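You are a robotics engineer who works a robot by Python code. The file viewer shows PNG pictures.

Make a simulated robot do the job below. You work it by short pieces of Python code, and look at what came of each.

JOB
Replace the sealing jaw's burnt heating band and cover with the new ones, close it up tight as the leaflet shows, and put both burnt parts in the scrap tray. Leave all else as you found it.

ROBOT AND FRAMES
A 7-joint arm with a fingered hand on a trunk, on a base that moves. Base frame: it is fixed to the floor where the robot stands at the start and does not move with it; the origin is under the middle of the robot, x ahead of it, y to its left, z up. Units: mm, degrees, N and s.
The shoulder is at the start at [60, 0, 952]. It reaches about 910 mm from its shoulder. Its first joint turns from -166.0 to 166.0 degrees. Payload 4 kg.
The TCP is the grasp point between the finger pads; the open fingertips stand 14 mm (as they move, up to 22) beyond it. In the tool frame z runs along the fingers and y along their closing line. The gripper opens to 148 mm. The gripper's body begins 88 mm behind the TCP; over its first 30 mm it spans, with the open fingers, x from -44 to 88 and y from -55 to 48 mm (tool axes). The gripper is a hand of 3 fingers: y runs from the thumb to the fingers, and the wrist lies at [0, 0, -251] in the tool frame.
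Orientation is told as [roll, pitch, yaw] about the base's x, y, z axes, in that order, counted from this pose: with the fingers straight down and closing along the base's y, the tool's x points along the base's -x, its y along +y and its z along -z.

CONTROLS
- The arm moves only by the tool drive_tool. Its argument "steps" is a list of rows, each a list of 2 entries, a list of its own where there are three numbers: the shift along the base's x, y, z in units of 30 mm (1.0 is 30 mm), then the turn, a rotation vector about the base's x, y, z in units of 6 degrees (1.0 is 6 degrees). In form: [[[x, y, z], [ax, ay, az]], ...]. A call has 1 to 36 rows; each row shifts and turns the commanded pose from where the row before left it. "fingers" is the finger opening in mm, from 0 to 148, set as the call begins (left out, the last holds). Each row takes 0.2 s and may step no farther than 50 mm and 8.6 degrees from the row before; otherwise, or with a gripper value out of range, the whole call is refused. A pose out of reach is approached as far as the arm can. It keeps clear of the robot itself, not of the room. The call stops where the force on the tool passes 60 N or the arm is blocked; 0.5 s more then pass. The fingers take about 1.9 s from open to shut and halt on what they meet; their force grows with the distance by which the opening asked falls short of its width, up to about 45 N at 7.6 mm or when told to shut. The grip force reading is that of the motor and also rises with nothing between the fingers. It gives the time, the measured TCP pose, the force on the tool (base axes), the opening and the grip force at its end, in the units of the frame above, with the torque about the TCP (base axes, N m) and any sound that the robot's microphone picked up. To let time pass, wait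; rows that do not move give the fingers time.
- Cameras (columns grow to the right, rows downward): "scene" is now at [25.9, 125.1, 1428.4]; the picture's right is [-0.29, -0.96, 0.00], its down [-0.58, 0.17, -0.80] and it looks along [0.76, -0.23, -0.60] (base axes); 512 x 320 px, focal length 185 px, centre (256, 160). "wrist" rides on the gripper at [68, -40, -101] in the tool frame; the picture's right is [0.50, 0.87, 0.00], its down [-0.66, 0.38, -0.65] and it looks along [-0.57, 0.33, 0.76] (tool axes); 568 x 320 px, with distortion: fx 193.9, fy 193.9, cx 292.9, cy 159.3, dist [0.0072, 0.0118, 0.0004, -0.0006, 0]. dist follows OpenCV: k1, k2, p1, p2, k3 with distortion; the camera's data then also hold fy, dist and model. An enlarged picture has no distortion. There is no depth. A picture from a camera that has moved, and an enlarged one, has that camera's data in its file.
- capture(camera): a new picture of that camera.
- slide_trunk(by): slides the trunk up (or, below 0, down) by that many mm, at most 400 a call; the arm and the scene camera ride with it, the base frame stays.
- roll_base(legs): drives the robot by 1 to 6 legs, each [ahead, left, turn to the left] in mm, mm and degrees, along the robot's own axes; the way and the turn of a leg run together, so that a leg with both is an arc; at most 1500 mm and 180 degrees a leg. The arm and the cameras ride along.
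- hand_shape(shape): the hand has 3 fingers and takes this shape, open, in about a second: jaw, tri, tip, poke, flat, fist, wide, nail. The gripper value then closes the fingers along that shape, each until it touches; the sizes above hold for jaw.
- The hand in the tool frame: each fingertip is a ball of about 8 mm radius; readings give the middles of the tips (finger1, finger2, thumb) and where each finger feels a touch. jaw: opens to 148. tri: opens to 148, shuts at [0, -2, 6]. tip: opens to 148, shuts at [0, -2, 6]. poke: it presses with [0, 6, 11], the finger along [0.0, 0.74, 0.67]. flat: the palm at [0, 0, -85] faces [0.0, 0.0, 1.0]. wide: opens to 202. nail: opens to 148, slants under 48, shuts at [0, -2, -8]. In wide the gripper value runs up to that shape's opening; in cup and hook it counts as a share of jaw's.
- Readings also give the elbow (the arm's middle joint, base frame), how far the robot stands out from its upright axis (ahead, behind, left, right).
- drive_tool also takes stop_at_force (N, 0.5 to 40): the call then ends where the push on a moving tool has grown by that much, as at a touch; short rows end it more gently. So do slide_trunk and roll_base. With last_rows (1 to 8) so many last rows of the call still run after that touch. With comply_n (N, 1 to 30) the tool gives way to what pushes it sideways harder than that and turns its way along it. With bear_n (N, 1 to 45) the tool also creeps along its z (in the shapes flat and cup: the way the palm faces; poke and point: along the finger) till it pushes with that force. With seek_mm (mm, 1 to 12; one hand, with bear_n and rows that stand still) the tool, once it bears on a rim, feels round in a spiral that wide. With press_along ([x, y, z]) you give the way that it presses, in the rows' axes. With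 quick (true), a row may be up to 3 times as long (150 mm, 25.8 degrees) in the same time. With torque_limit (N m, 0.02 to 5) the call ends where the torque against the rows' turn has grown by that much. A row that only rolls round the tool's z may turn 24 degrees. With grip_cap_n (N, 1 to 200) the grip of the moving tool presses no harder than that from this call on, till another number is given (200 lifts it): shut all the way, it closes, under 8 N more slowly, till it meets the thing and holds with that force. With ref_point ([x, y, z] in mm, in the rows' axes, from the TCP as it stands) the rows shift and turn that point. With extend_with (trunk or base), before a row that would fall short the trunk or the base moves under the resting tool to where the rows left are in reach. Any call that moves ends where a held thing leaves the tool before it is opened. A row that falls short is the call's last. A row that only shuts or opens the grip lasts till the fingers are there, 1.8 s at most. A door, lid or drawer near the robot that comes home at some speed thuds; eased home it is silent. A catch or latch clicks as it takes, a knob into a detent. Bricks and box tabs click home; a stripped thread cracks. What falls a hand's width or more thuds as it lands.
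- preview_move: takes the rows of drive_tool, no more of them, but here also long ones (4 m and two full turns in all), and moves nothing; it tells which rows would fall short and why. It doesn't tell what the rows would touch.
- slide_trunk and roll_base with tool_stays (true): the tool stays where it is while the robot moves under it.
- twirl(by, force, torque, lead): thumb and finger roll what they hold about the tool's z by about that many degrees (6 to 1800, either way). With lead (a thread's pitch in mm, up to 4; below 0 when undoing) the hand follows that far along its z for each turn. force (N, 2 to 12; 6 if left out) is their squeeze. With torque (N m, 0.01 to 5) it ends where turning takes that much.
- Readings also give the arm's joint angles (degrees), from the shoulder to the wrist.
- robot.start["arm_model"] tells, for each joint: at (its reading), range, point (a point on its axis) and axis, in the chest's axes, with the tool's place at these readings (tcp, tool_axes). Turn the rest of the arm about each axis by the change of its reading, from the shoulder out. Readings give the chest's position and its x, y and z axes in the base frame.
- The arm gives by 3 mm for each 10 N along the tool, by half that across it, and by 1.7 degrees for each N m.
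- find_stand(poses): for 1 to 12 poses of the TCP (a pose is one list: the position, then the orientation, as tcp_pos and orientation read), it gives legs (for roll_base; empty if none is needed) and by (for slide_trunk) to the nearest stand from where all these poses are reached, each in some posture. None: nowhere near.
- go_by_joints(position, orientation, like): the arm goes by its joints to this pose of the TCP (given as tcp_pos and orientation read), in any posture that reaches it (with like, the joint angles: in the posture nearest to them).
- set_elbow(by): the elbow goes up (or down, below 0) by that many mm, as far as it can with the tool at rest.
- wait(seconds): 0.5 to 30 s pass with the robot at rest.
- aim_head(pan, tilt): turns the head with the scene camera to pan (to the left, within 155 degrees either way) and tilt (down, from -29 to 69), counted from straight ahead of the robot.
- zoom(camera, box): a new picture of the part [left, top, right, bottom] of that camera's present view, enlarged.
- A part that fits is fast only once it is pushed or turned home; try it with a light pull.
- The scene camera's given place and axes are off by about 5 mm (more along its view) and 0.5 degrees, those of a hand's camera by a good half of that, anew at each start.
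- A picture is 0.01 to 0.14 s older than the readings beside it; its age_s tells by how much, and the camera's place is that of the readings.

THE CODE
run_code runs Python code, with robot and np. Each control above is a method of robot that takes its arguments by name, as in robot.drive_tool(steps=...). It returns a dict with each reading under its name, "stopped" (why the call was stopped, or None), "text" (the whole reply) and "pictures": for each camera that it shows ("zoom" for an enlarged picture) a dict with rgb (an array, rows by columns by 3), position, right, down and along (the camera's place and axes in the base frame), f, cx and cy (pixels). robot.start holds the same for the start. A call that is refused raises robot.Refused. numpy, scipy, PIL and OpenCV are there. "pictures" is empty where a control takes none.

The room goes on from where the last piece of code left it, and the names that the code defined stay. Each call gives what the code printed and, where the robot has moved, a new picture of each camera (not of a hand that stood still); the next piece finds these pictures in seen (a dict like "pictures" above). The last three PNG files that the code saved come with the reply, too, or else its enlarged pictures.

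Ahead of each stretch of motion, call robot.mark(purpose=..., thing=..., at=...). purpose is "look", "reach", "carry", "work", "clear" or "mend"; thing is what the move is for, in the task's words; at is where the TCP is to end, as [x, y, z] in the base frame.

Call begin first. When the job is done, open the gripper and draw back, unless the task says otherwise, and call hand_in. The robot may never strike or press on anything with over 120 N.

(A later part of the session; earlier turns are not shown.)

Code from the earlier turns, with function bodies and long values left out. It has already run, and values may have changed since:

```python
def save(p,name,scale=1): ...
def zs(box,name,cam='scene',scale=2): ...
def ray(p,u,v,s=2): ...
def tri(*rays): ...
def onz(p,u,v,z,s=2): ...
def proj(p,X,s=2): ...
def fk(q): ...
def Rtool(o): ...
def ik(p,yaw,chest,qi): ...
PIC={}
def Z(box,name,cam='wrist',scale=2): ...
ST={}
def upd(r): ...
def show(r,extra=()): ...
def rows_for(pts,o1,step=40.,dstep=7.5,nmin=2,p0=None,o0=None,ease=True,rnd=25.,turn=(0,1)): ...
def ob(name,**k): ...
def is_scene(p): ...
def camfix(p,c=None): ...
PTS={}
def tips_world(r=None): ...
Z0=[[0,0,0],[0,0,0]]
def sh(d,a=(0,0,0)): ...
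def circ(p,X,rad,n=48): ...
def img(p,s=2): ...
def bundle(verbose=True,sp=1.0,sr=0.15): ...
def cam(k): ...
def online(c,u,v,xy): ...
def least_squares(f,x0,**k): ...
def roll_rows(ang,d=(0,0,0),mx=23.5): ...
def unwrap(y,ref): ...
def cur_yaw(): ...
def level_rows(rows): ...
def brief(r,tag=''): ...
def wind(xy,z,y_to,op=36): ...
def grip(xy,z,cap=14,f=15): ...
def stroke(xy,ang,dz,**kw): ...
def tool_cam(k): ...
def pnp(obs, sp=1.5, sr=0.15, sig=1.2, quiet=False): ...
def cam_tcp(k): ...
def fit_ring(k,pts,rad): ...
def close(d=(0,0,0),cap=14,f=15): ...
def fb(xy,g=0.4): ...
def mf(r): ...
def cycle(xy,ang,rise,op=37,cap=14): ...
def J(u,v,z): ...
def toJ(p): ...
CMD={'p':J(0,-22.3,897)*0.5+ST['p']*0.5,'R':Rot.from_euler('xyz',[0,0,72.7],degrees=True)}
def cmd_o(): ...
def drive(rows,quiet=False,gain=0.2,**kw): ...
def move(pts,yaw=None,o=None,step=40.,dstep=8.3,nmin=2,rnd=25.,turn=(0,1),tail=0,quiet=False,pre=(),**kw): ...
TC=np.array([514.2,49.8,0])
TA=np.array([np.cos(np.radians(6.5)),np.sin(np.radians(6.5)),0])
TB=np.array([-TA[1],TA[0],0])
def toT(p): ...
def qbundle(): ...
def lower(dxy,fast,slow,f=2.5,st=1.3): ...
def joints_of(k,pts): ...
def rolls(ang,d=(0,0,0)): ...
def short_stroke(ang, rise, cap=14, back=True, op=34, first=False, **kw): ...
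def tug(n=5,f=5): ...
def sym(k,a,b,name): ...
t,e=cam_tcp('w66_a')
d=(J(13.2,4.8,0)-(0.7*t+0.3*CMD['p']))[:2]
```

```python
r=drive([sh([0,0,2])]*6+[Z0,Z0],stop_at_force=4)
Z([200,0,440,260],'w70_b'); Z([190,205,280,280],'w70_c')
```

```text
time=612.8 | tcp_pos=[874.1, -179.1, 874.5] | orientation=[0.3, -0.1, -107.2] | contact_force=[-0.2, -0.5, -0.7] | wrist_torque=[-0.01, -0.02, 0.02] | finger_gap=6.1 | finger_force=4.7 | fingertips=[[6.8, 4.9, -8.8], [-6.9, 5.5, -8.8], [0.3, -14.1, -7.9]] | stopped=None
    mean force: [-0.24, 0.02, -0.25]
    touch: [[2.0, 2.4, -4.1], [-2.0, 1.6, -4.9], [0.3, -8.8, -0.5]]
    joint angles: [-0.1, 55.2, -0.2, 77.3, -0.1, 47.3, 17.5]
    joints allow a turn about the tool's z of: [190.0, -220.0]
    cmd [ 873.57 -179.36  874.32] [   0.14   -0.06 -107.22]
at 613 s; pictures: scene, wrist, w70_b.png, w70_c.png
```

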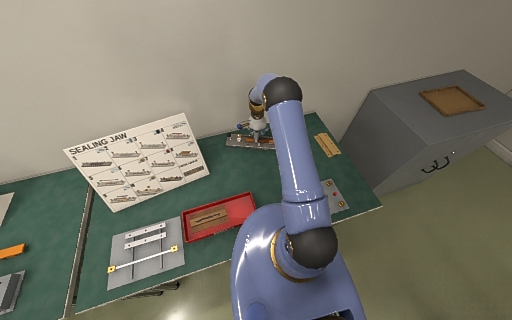

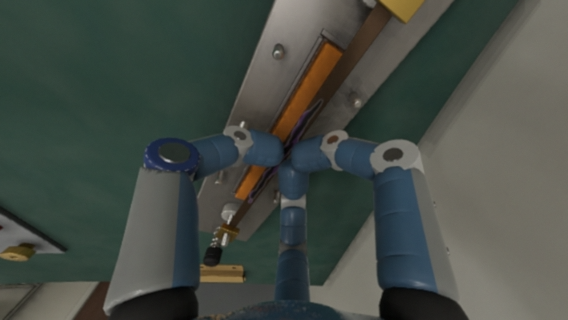

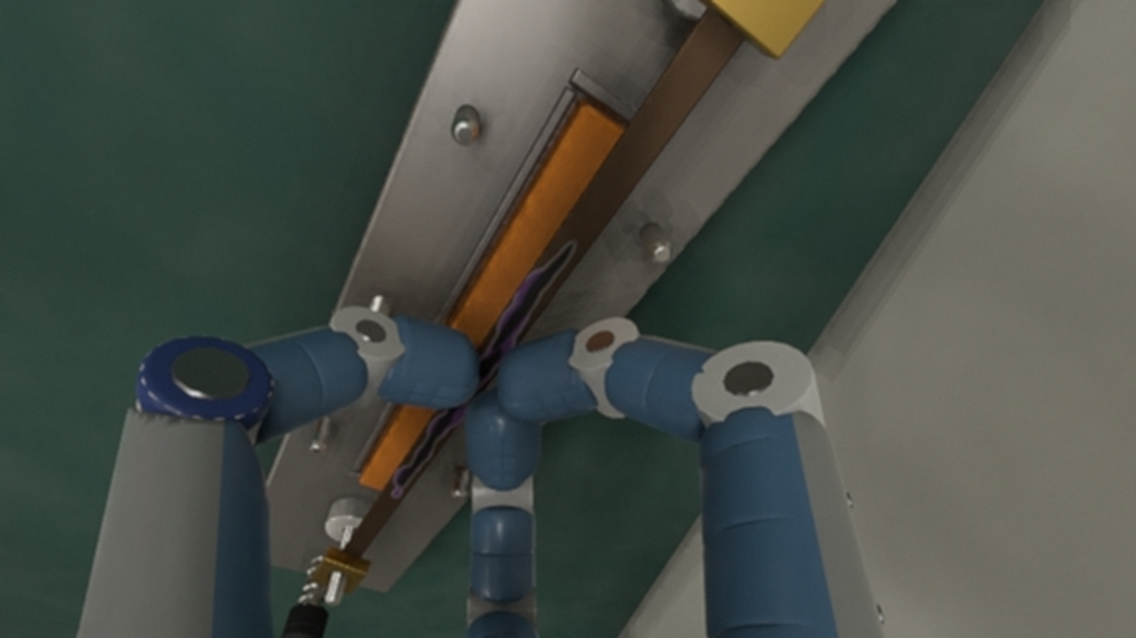

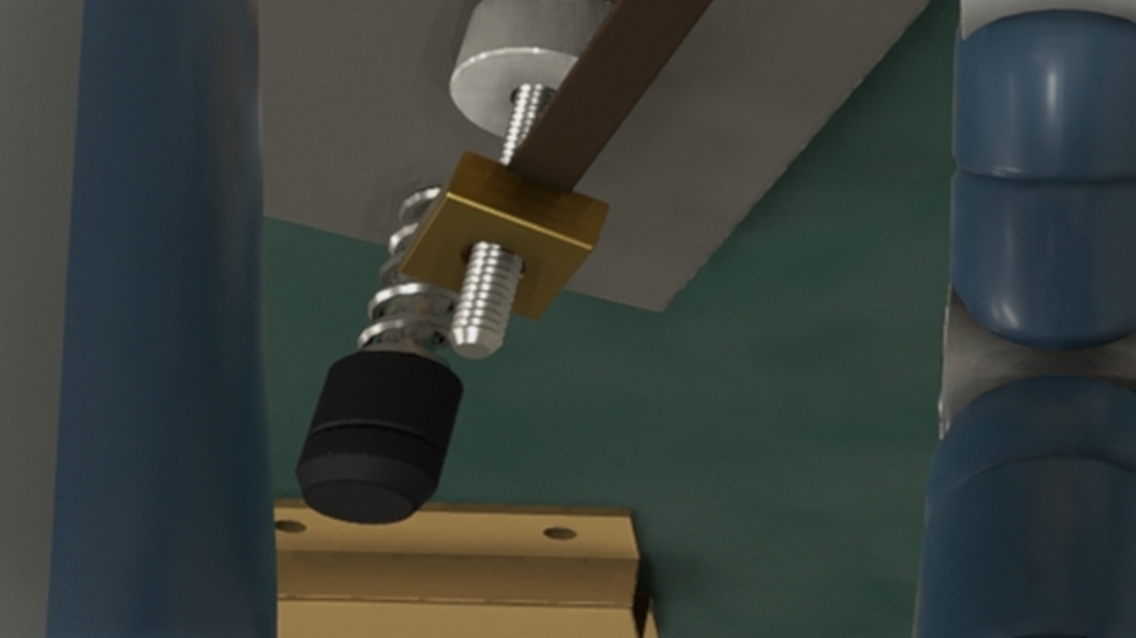

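```python
print(CMD, ST.keys() if isinstance(ST,dict) else ST)
Z([0,0,568,320],'w_c1','wrist')
Z([218,115,303,168],'s_c1','scene')
```

```text
{'p': array([ 873.57, -179.36,  874.32]), 'R': Rotation.from_matrix(array([[-0.3 ,  0.96, -0.  ],
                            [-0.96, -0.3 ,  0.  ],
                            [ 0.  ,  0.  ,  1.  ]]))} dict_keys(['r', 'p', 'o'])
at 613 s; pictures: w_c1.png, s_c1.png
```

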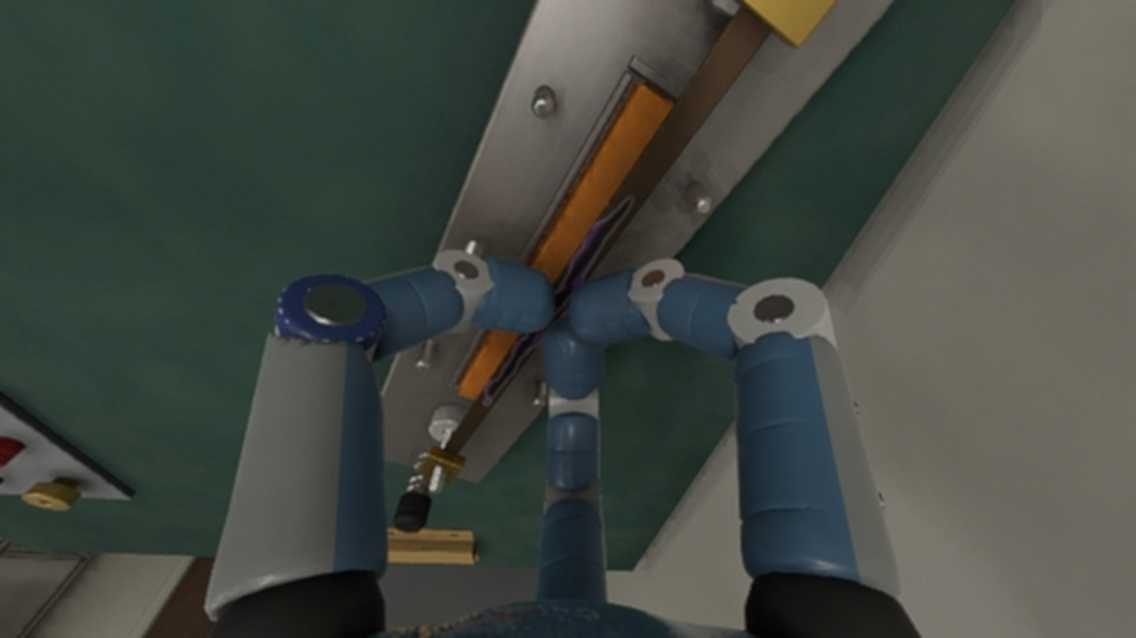

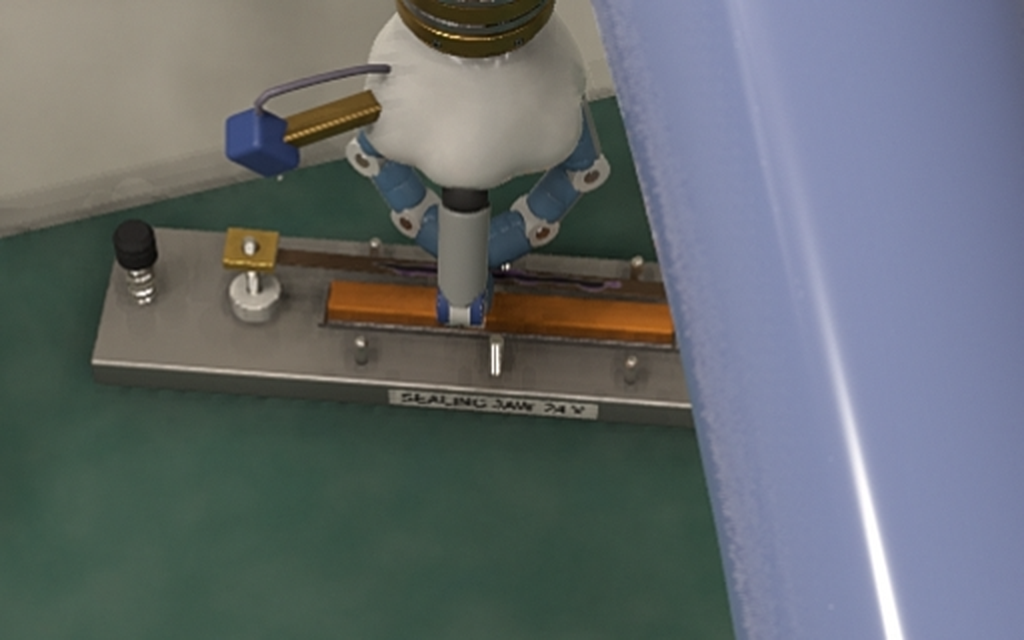

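```python
robot.mark(purpose='carry',thing='burnt heating band',at=[514,50,845])
r=drive([sh([0,0,3])]*9,stop_at_force=4)
Z([200,0,440,260],'w_c2','wrist'); Z([190,205,280,280],'w_c2b','wrist')
Z([218,115,303,168],'s_c2','scene')
```

```text
time=615.0 | tcp_pos=[874.0, -179.8, 902.6] | orientation=[0.3, -0.1, -107.2] | contact_force=[0.3, 0.4, 0.1] | wrist_torque=[-0.01, -0.02, 0.0] | finger_gap=6.4 | finger_force=5.2 | fingertips=[[6.8, 4.9, -8.8], [-6.9, 5.5, -8.8], [-0.9, -13.7, -7.2]] | stopped=None
    touch: [[2.0, 1.8, -4.2], [-1.9, 1.9, -4.4], [-0.1, -7.7, -0.3]]
    joint angles: [-0.2, 52.2, -0.2, 77.8, 0.0, 49.8, 17.5]
    joints allow a turn about the tool's z of: [190.0, -220.0]
    cmd [ 873.66 -179.44  901.58] [   0.17   -0.06 -107.22]
at 615 s; pictures: scene, wrist, w_c2.png, w_c2b.png, s_c2.png
```

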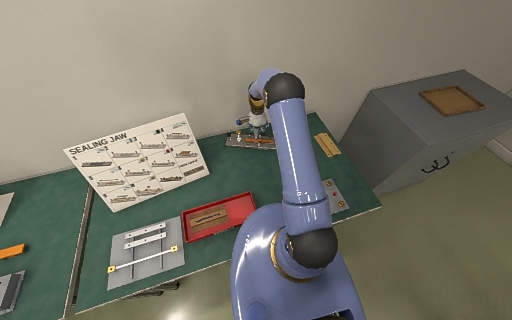

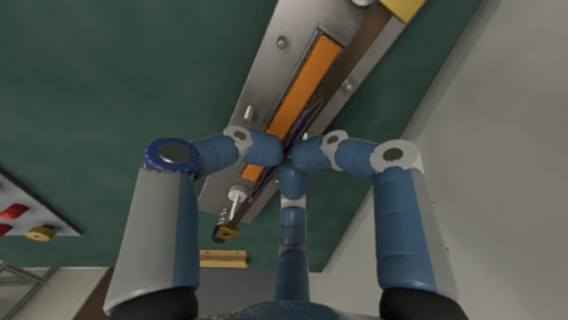

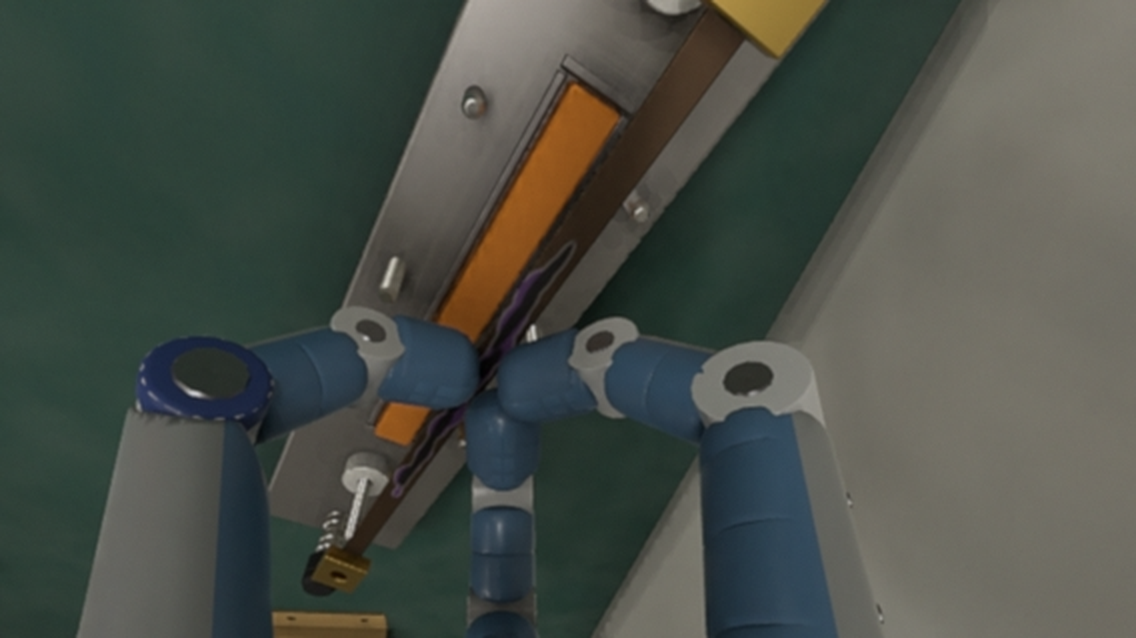

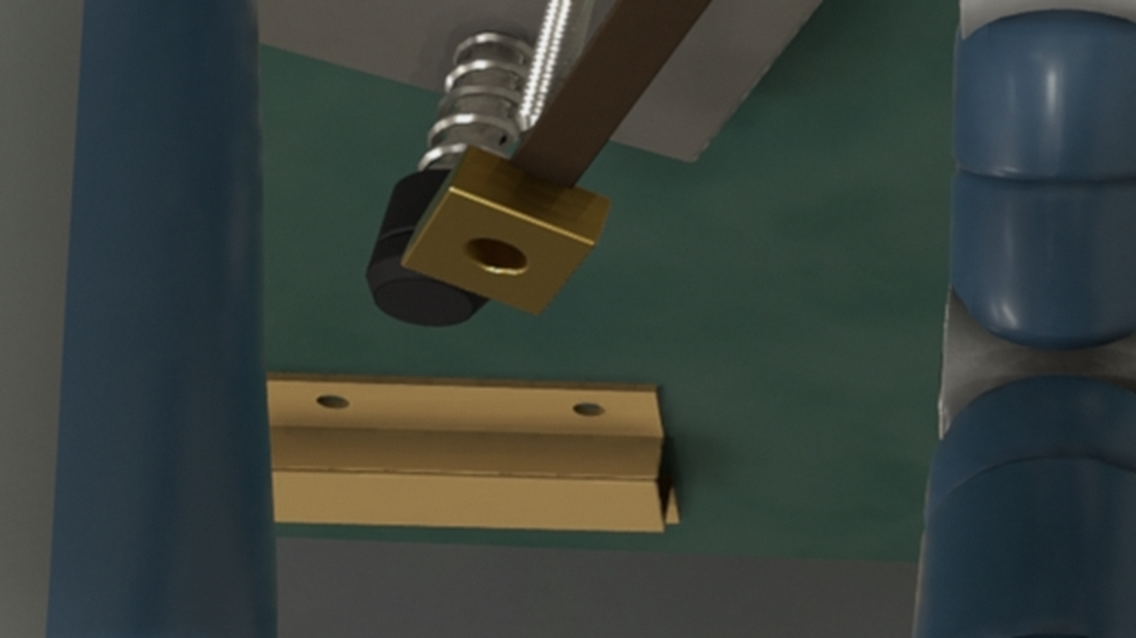

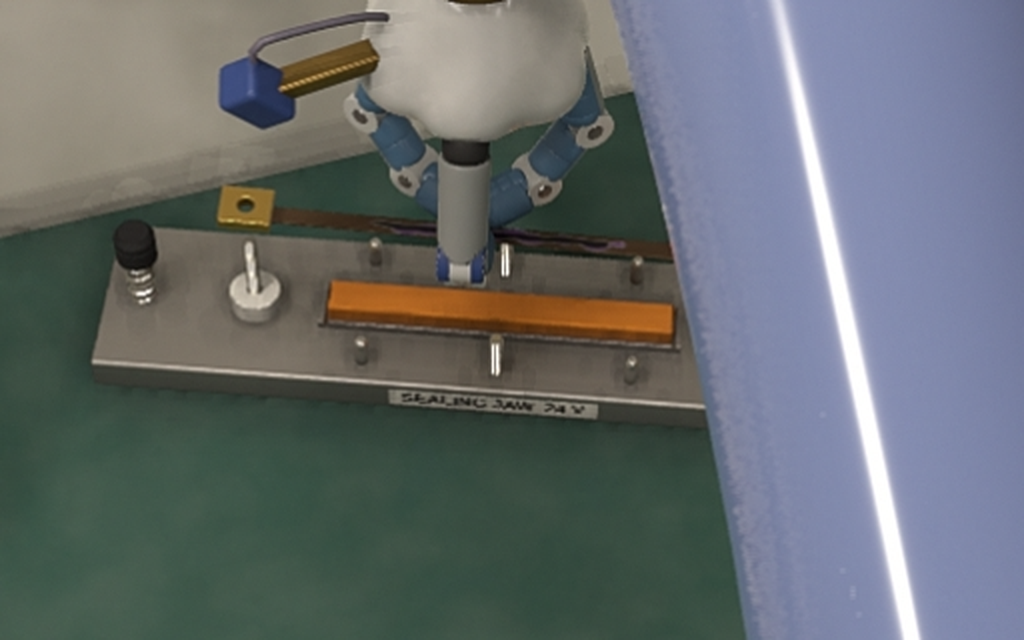

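```python
c=cam('w_c2'); p0,e0=cam_tcp('w_c2'); R0_=Rtool(e0); print(p0,e0)
def tool_on_x(k,u,v,x):
    p0,e0=cam_tcp(k); R=Rtool(e0); o,d=ray(cam(k),u,v); o=R.T@(o-p0); d=R.T@d; return o+d*(x-o[0])/d[0]
def tool_on_y(k,u,v,y):
    p0,e0=cam_tcp(k); R=Rtool(e0); o,d=ray(cam(k),u,v); o=R.T@(o-p0); d=R.T@d; return o+d*(y-o[1])/d[1]
def tool_on_z(k,u,v,z):
    p0,e0=cam_tcp(k); R=Rtool(e0); o,d=ray(cam(k),u,v); o=R.T@(o-p0); d=R.T@d; return o+d*(z-o[2])/d[2]
print('thumb distal joint',tool_on_x('w_c2',370,331,10),'middle',tool_on_x('w_c2',210,373,11))
print('far lug hole',tool_on_x('w_c2b',497,255,-120.8))
# left lug from scene
cs=cam('s_c2')
print('left lug', toJ(online(cs,245,205,PTS['studL'])), 'stud top',toJ(online(cs,249,243,PTS['studL'])))
print(TC,TA,TB)
```

```text
[ 872.53 -179.72  901.32] [   0.19   -0.08 -107.28]
thumb distal joint [ 10.   -35.85 -15.65] middle [ 11.   -55.2  -42.28]
far lug hole [-120.8    -5.97   -0.57]
left lug [108.11  -0.59 908.57] stud top [108.26  -0.63 884.82]
[514.2  49.8   0. ] [0.99 0.11 0.  ] [-0.11  0.99  0.  ]
at 615 s; pictures: none, as the robot has not moved
```

```python
Z([170,180,270,250],'s_c3','scene')
cs=cam('s_c3')
from PIL import Image, ImageDraw
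im=Image.open('s_c3.png').convert('RGB'); d=ImageDraw.Draw(im)
def T(a,b,z): return np.r_[(TC+a*TA+b*TB)[:2],z]
def poly(d,c,P,col): 
    q=[tuple(proj(c,p)) for p in P]; d.line(q+[q[0]],fill=col,width=1)
poly(d,cs,[T(-55,-138,862),T(55,-138,862),T(55,138,862),T(-55,138,862)],'cyan')
poly(d,cs,[T(-4,-18,845),T(24,-18,845),T(24,124,845),T(-4,124,845)],'yellow')
im.save('s_c3o.png')
```

```text
at 615 s; pictures: s_c3.png, s_c3o.png
```

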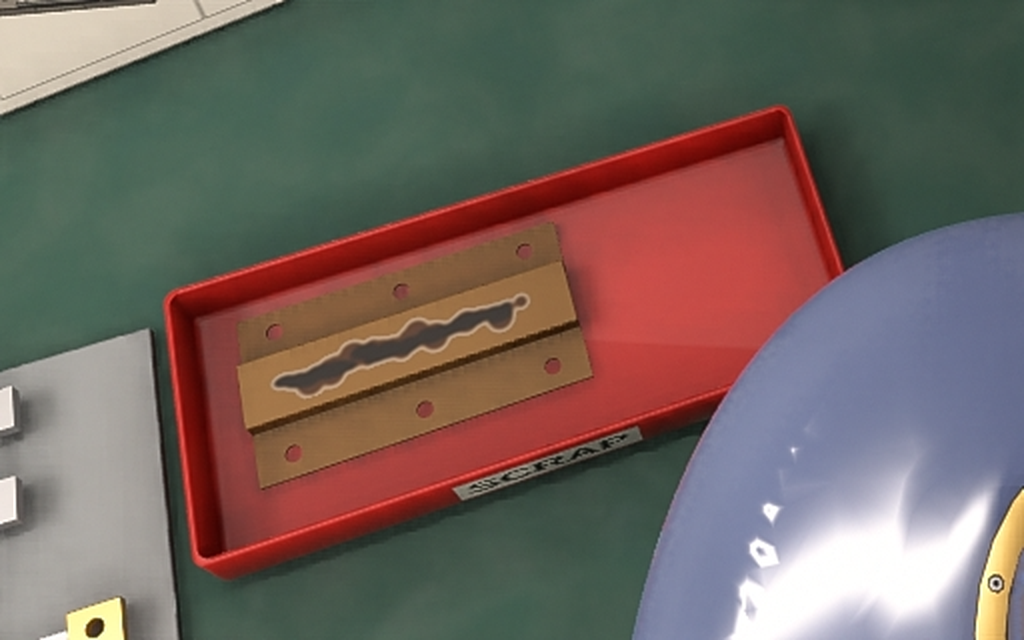

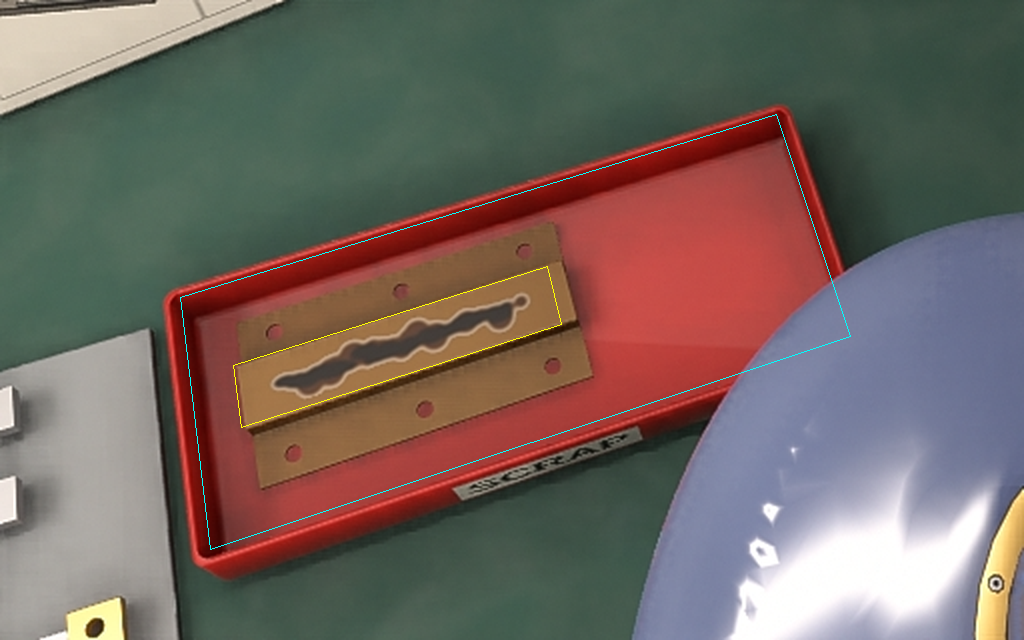

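```python
tgt=T(-8,11,848)
robot.mark(purpose='carry',thing='burnt heating band',at=tgt.round(1).tolist())
r=move([[868,-176,932],[600,-5,932],T(-8,11,915),T(-8,11,874)],o=[-8,0,-78.5],step=26,rnd=40,turn=(0.1,0.85))
print(toT(ST['p']))
Z([170,180,270,250],'s_c4','scene'); Z([0,0,568,320],'w_c4','wrist')
```

```text
time=619.7 | tcp_pos=[503.8, 59.2, 872.4] | orientation=[-8.3, -0.1, -78.7] | contact_force=[0.1, 0.2, -0.1] | wrist_torque=[-0.01, 0.0, -0.01] | finger_gap=4.8 | finger_force=4.7 | fingertips=[[7.7, 5.8, -9.2], [-5.6, 2.3, -10.1], [-0.3, -12.0, -7.8]] | stopped=None
    touch: [[3.5, 1.3, -3.5], -, [3.5, -7.7, -2.1]]
    joint angles: [-37.1, 32.5, 11.2, 131.6, -2.8, 23.3, 38.5]
    joints allow a turn about the tool's z of: [200.0, -270.0]
    cmd [504.83  59.73 873.76] [ -8.05  -0.01 -78.53]
[ -9.27  10.52 872.4 ]
at 620 s; pictures: scene, wrist, s_c4.png, w_c4.png
```

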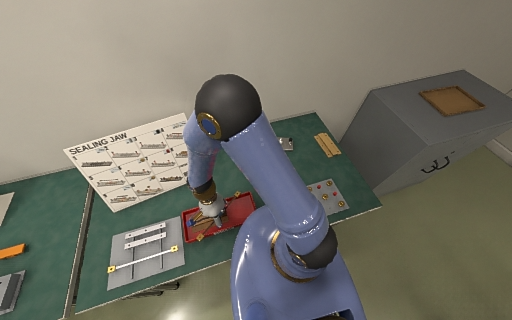

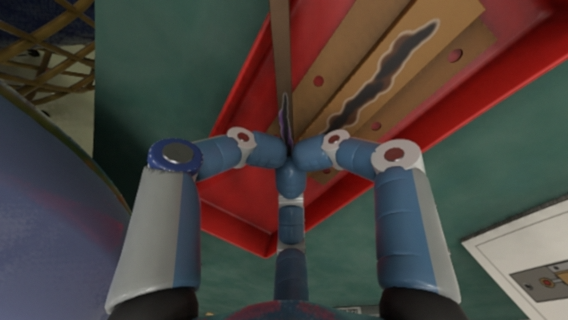

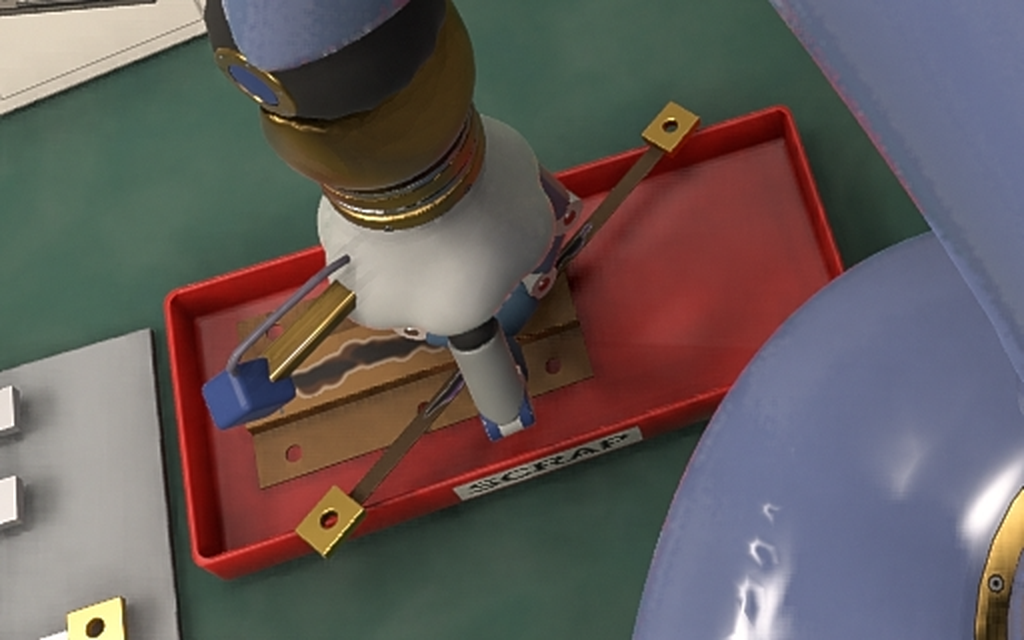

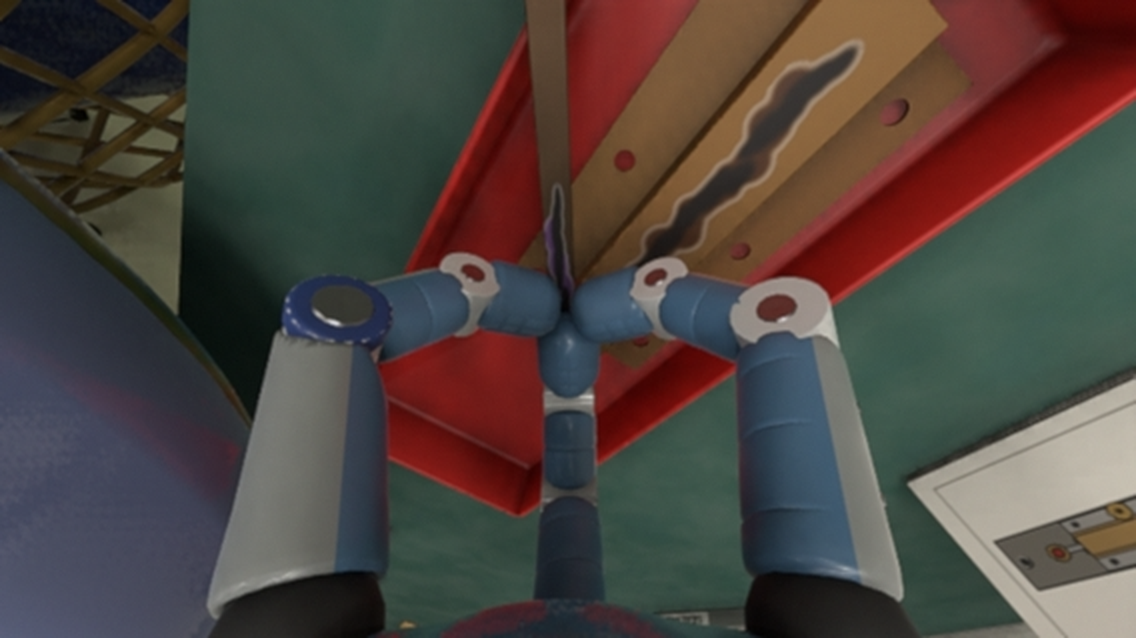

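```python
cs=cam('s_c4')
for z in (866,872,878,884):
    a=toT(onz(cs,329,519,z)); b=toT(onz(cs,670,125,z)); print(z,a,b,np.linalg.norm(a-b),np.degrees(np.arctan2(a[0]-b[0],a[1]-b[1])))
Z([0,0,568,320],'w_c4','wrist')
for z in (0,-3,3): print(tool_on_z('w_c4',547,2,z),tool_on_z('w_c4',560,200,z), tool_on_z('w_c4',526,2,z)-tool_on_z('w_c4',567,2,z))
```

```text
866 [-59.58  89.56 866.  ] [ 63.9  -88.73 866.  ] 216.87840771424555 -34.7060821355086
872 [-61.24  88.33 872.  ] [ 61.24 -88.52 872.  ] 215.11673598185482 -34.706082135508645
878 [-62.89  87.09 878.  ] [ 58.58 -88.31 878.  ] 213.35506424946394 -34.70608213550864
884 [-64.55  85.85 884.  ] [ 55.92 -88.1  884.  ] 211.59339251707308 -34.70608213550864
[ 65.77 -42.43   0.  ] [ 31.51 -20.99   0.  ] [-3.95 -6.93  0.  ]
[ 65.93 -42.35  -3.  ] [ 32.72 -21.57  -3.  ] [-3.83 -6.71  0.  ]
[ 65.6  -42.52   3.  ] [ 30.29 -20.41   3.  ] [-4.07 -7.14  0.  ]
at 620 s; pictures: w_c4.png
```

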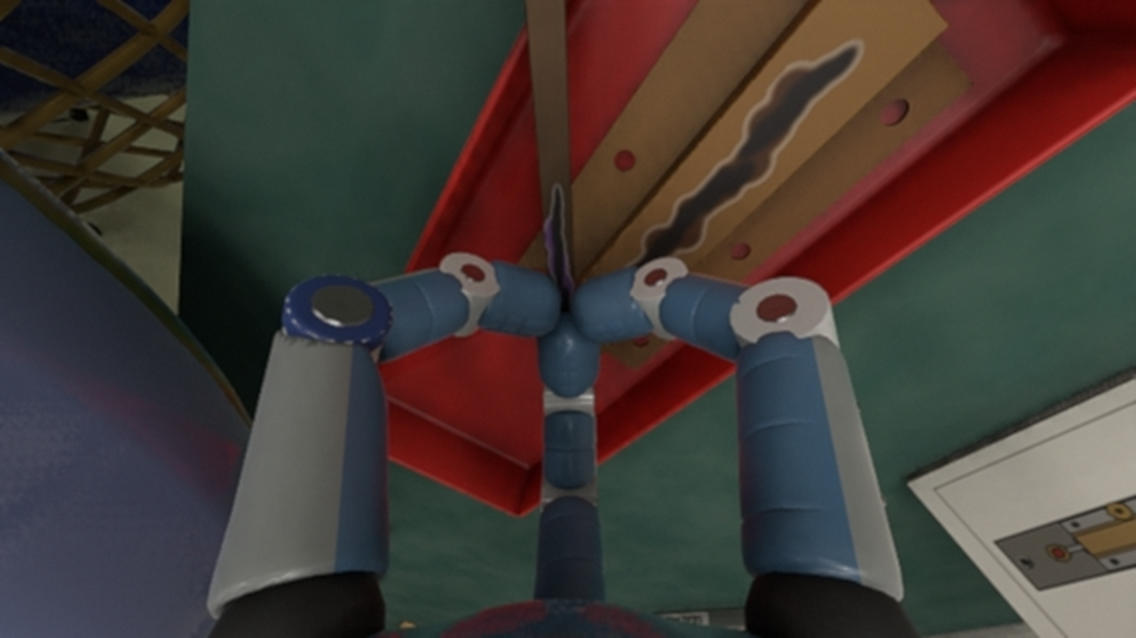

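```python
tgt=T(-14,12,850)
robot.mark(purpose='carry',thing='burnt heating band',at=tgt.round(1).tolist())
r=move([T(-14,12,872)],o=[-8,0,-106.5],dstep=5.5)
print(toT(ST['p']))
Z([170,180,270,250],'s_c5','scene')
```

```text
time=621.5 | tcp_pos=[498.9, 61.1, 871.8] | orientation=[-8.5, -0.2, -106.2] | contact_force=[-0.1, -0.1, -0.7] | wrist_torque=[0.02, 0.01, 0.0] | finger_gap=4.8 | finger_force=4.6 | fingertips=[[7.4, 5.5, -7.4], [-5.6, 2.3, -10.1], [-0.3, -12.0, -7.8]] | stopped=None
    touch: [[3.9, 1.0, -3.9], -, [2.0, -8.2, -2.6]]
    joint angles: [-38.3, 31.4, 8.5, 134.6, 9.0, 18.6, 53.5]
    joints allow a turn about the tool's z of: [170.0, -100.0]
    cmd [498.93  60.28 871.97] [  -8.07   -0.03 -106.46]
[-13.92  12.96 871.8 ]
at 622 s; pictures: scene, wrist, s_c5.png
```

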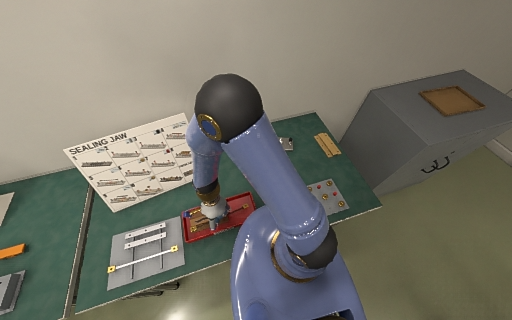

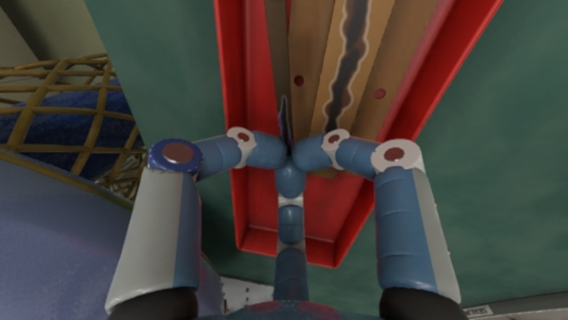

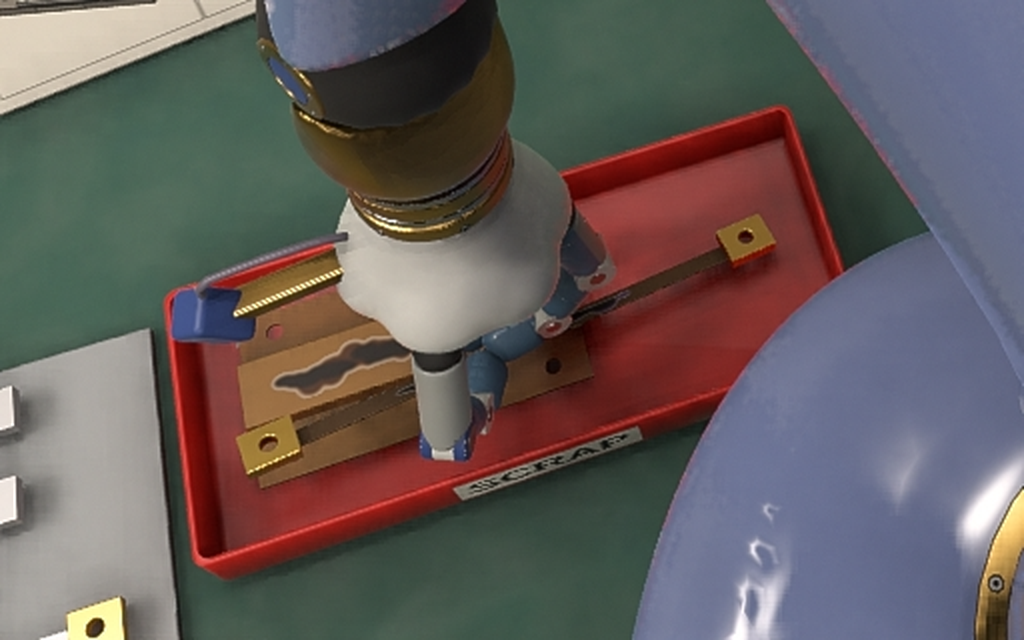

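```python
r=lower([0,0],16,6,f=2.5)
print(toT(ST['p']))
Z([170,180,270,250],'s_c6','scene'); Z([0,0,568,320],'w_c6','wrist')
```

```text
time=623.9 | tcp_pos=[498.8, 61.6, 850.3] | orientation=[-8.4, -0.1, -106.4] | contact_force=[0.6, 0.3, -0.2] | wrist_torque=[0.01, -0.02, -0.01] | finger_gap=4.8 | finger_force=5.0 | fingertips=[[7.4, 5.5, -7.4], [-5.6, 2.3, -10.1], [-0.3, -12.0, -7.8]] | stopped=None
    touch: [[4.0, 1.0, -3.8], -, [3.6, -8.2, -1.7]]
    joint angles: [-38.3, 35.5, 8.5, 134.0, 9.1, 15.1, 53.0]
    joints allow a turn about the tool's z of: [170.0, -100.0]
    cmd [498.9   60.55 850.04] [  -8.14   -0.04 -106.44]
[-13.97  13.47 850.3 ]
at 624 s; pictures: scene, wrist, s_c6.png, w_c6.png
```

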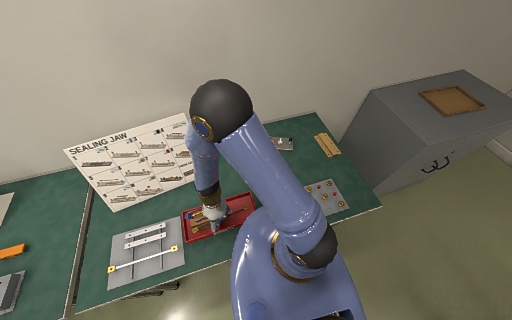

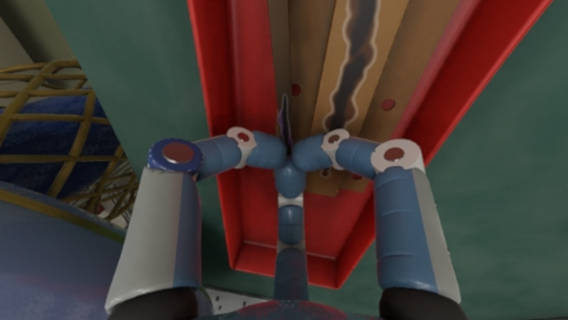

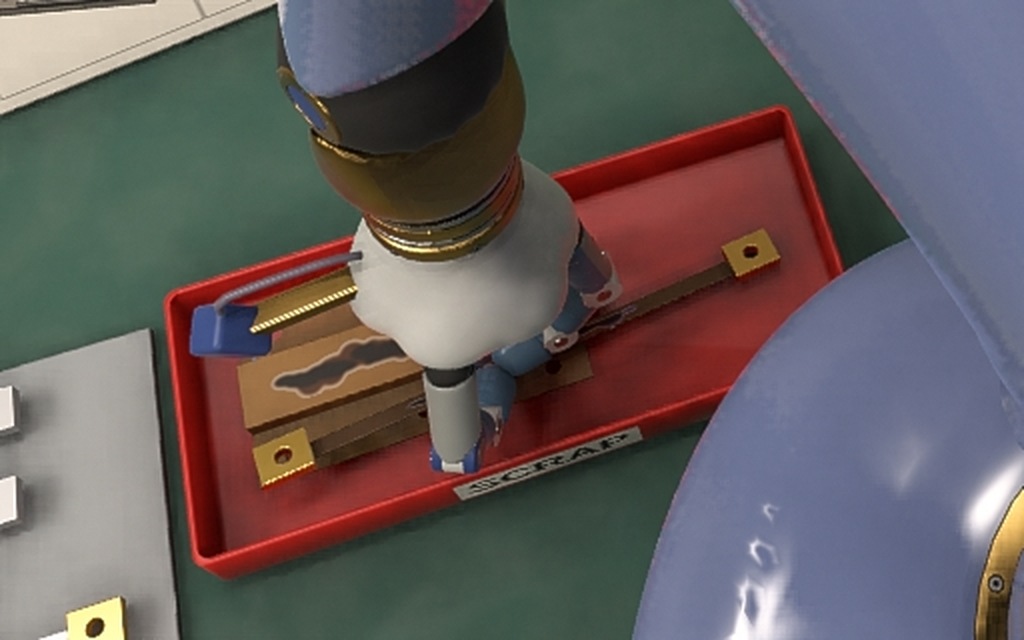

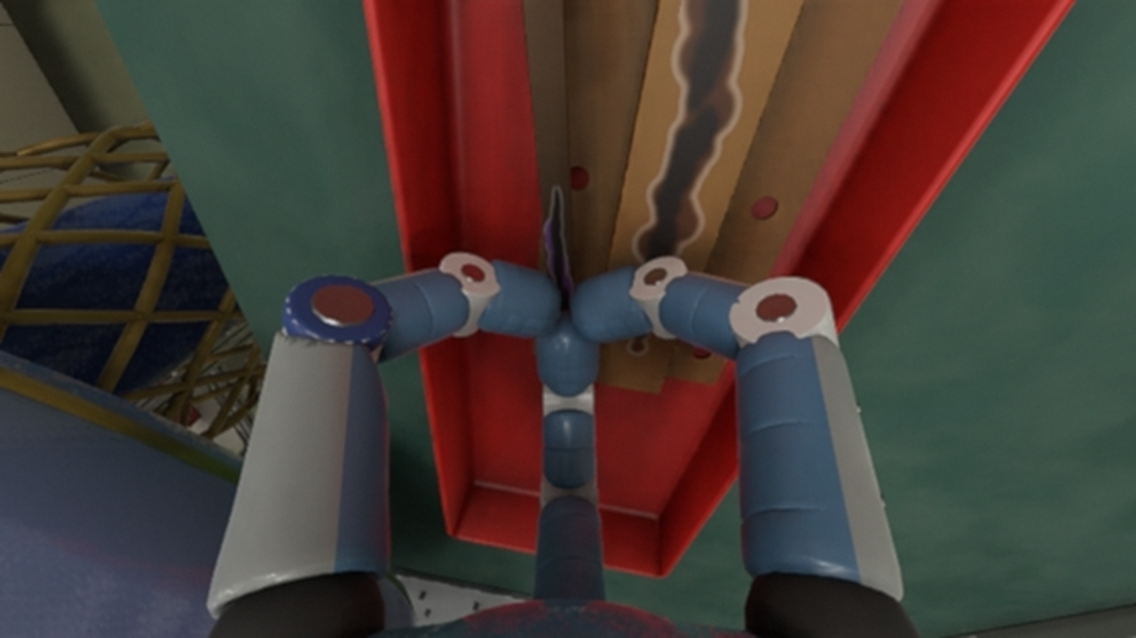

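```python
robot.mark(purpose='clear',thing='burnt heating band',at=[500,70,900])
r=drive([Z0,Z0,Z0,sh([0.5,0,3]),sh([0.5,0,6]),sh([0,0,12]),sh([0,2,14]),sh([0,5,14])],fingers=15)
Z([170,180,270,250],'s_c7','scene'); Z([100,205,195,295],'s_c7r','scene')
```

```text
time=626.7 | tcp_pos=[499.2, 67.7, 900.5] | orientation=[-8.2, -0.2, -106.8] | contact_force=[0.2, 0.3, -0.2] | wrist_torque=[-0.02, -0.01, -0.02] | finger_gap=15.2 | finger_force=0.1 | fingertips=[[14.6, 8.0, -7.6], [-13.0, 7.2, -8.4], [-0.4, -15.5, -8.1]] | stopped=None
    joint angles: [-39.7, 26.6, 8.1, 134.0, 9.5, 23.7, 55.1]
    joints allow a turn about the tool's z of: [170.0, -300.0]
    cmd [499.76  67.58 899.33] [  -8.15   -0.08 -106.52]
at 627 s; pictures: scene, wrist, s_c7.png, s_c7r.png
```

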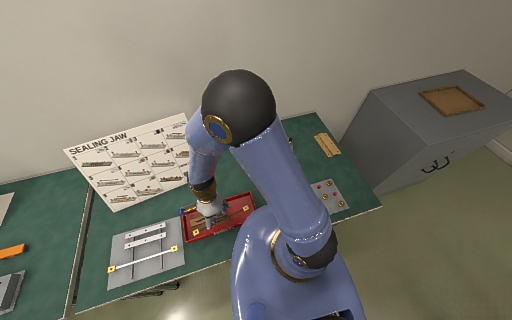

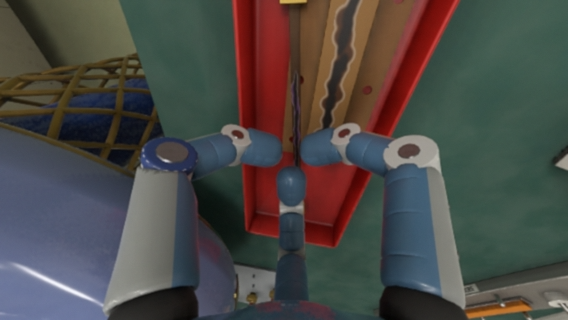

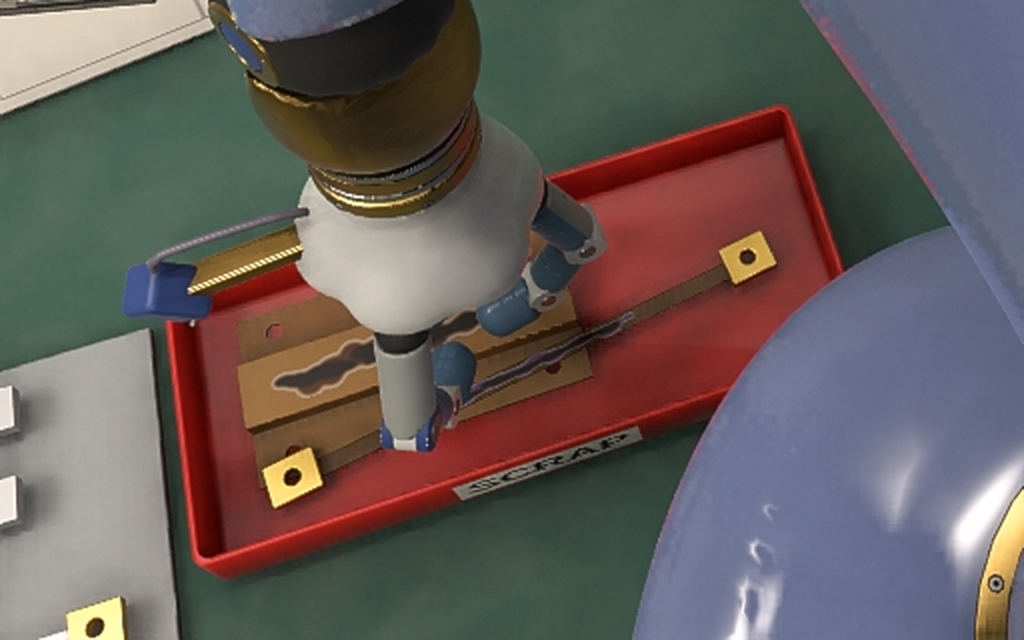

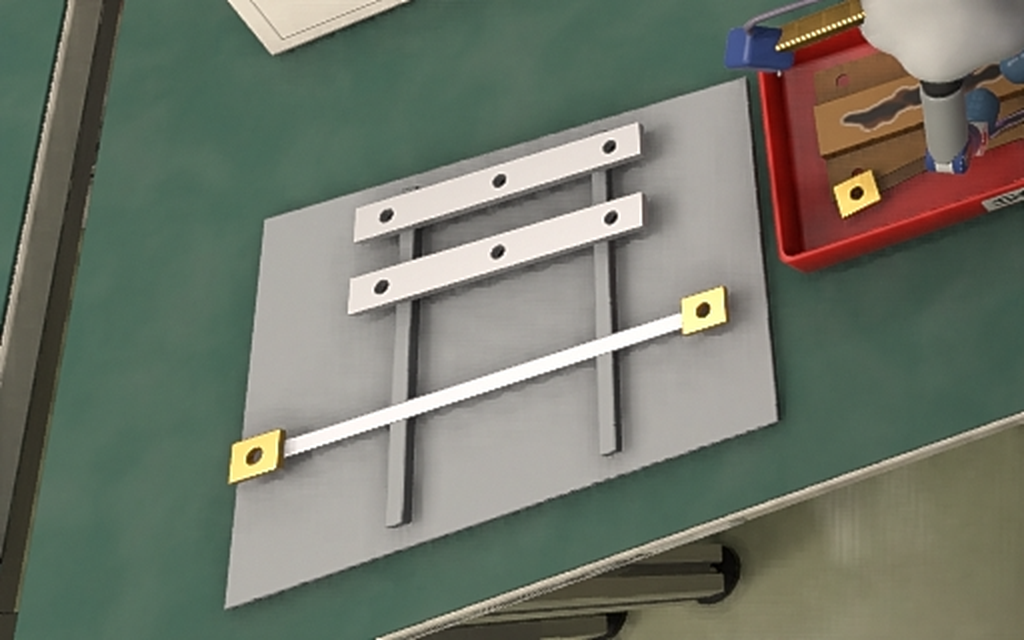

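```python
print(list(PIC.keys()))
print(robot.start.keys())
print(robot.start['text'][:3000])
```

```text
['s_jaw', 'w0_jaw', 'w0_peg', 'w1_a', 'w1_b', 'w1_c', 'w1_peg', 'w1_cov', 's_cov', 'pw1', 'pw2', 'ps1', 'pj', 'pa', 'pb', 'pc', 'w2_a', 'w2_b', 'w2_c', 'w3_a', 'w4_a', 'w5_a', 'w5_wall', 'w5_b', 'w5_c', 'w6_a', 'w7_a', 'w8_a', 'w8_b', 'w8_c', 'w8_d', 'w8_e', 'w9_a', 'w10_a', 'w10_b', 'w10_c', 'w11_a', 'w12_a', 'w13_a', 'w14_a', 'w15_a', 'w15_b', 'w15_c', 's_jaw2', 'w16_a', 'w17_b', 'w17_c', 'w17_n', 'w18_a', 'w19_a', 'w20_f1', 'w20_f2', 's_hand', 'w21_a', 'w21_t', 'w22_a', 'w22_f', 'w23_a', 's23', 'w23_f', 'w23_g', 'w24_a', 's_rest', 'w25_a', 'w25_lug', 'w26_a', 'w27_a', 'w28_a', 'w29_a', 'w30_a', 'w31_a', 'w32_a', 'w33_a', 'w34_a', 'w35_a', 'w36_a', 'w37_a', 'w38_a', 'w39_a', 'w40_a', 'w41_a', 'w41_b', 'w42_a', 'w43_a', 'w44_b', 'w44_c', 'w45_a', 'w46_a', 'w47_a', 'w48_b', 'w48_c', 'w49_c', 'w50_a', 'w51_a', 'w52_a', 'w52_b', 'w53_a', 'w54_a', 'w55_b', 'w55_c', 'w56_a', 'w57_a', 'w58_a', 'w58_b', 'w59_b', 'w59_c', 'w60_a', 'w61_a', 'w61_b', 'w61_c', 'w61_d', 'w62_b', 'w63_a', 'w64_a', 'w64_c', 's64', 'w65_a', 'w65_c', 'w66_a', 'w66_b', 'w67_a', 'w68_a', 'w69_b', 'w69_c', 'w70_b', 'w70_c', 'w_c1', 's_c1', 'w_c2', 'w_c2b', 's_c2', 's_c3', 's_c4', 'w_c4', 's_c5', 's_c6', 'w_c6', 's_c7', 's_c7r']
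dict_keys(['stopped', 'text', 'time', 'tcp_pos', 'orientation', 'contact_force', 'wrist_torque', 'finger_gap', 'finger_force', 'shape', 'fingertips', 'joint angles', 'elbow', 'trunk travel left (down, up)', 'robot x, y, heading', 'stands out', 'chest position', 'chest axes', 'head pan, tilt', 'pictures', 'arm_model'])
time: 0.0
tcp_pos: [216.7, -252.4, 996.3]
orientation: [0.0, 0.0, 0.0]
contact_force: [0.2, -0.4, 0.4]
wrist_torque: [0.0, 0.02, 0.0]
finger_gap: 147.9
finger_force: 0.1
shape: jaw
fingertips: [[70.2, 41.8, 6.5], [-71.1, 40.5, 6.0], [-1.4, -81.6, 5.9]]
joint angles: [14.8, -13.7, -36.2, 114.4, -8.3, 76.8, -138.3]
elbow: [5.6, -7.0, 1286.0]
trunk travel left (down, up): [-387.0, 203.0]
robot x, y, heading: [0.4, 0.8, 0.1]
stands out: [299.0, 285.0, 317.0, 343.0]
chest position: [-1.0, -0.6, 951.8]
chest axes: [[1.0, 0.0, 0.0], [0.0, 1.0, 0.0], [0.0, 0.0, 1.0]]
head pan, tilt: [-16.7, 37.0]
at 627 s; pictures: none, as the robot has not moved
```

```python
ks=['w20_f1','w20_f2','s_hand','w21_t','w22_f','w23_f','w44_b','w45_a','w46_a','w48_b','w49_c','w50_a']
W=Image.new('RGB',(3*512,4*320))
for i,k in enumerate(ks):
    im=Image.fromarray(PIC[k]['rgb']).resize((512,320)); ImageDraw.Draw(im).text((5,5),k,fill='yellow'); W.paste(im,((i%3)*512,(i//3)*320))
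W.save('tile.png')
```

```text
at 627 s; pictures: tile.png
```

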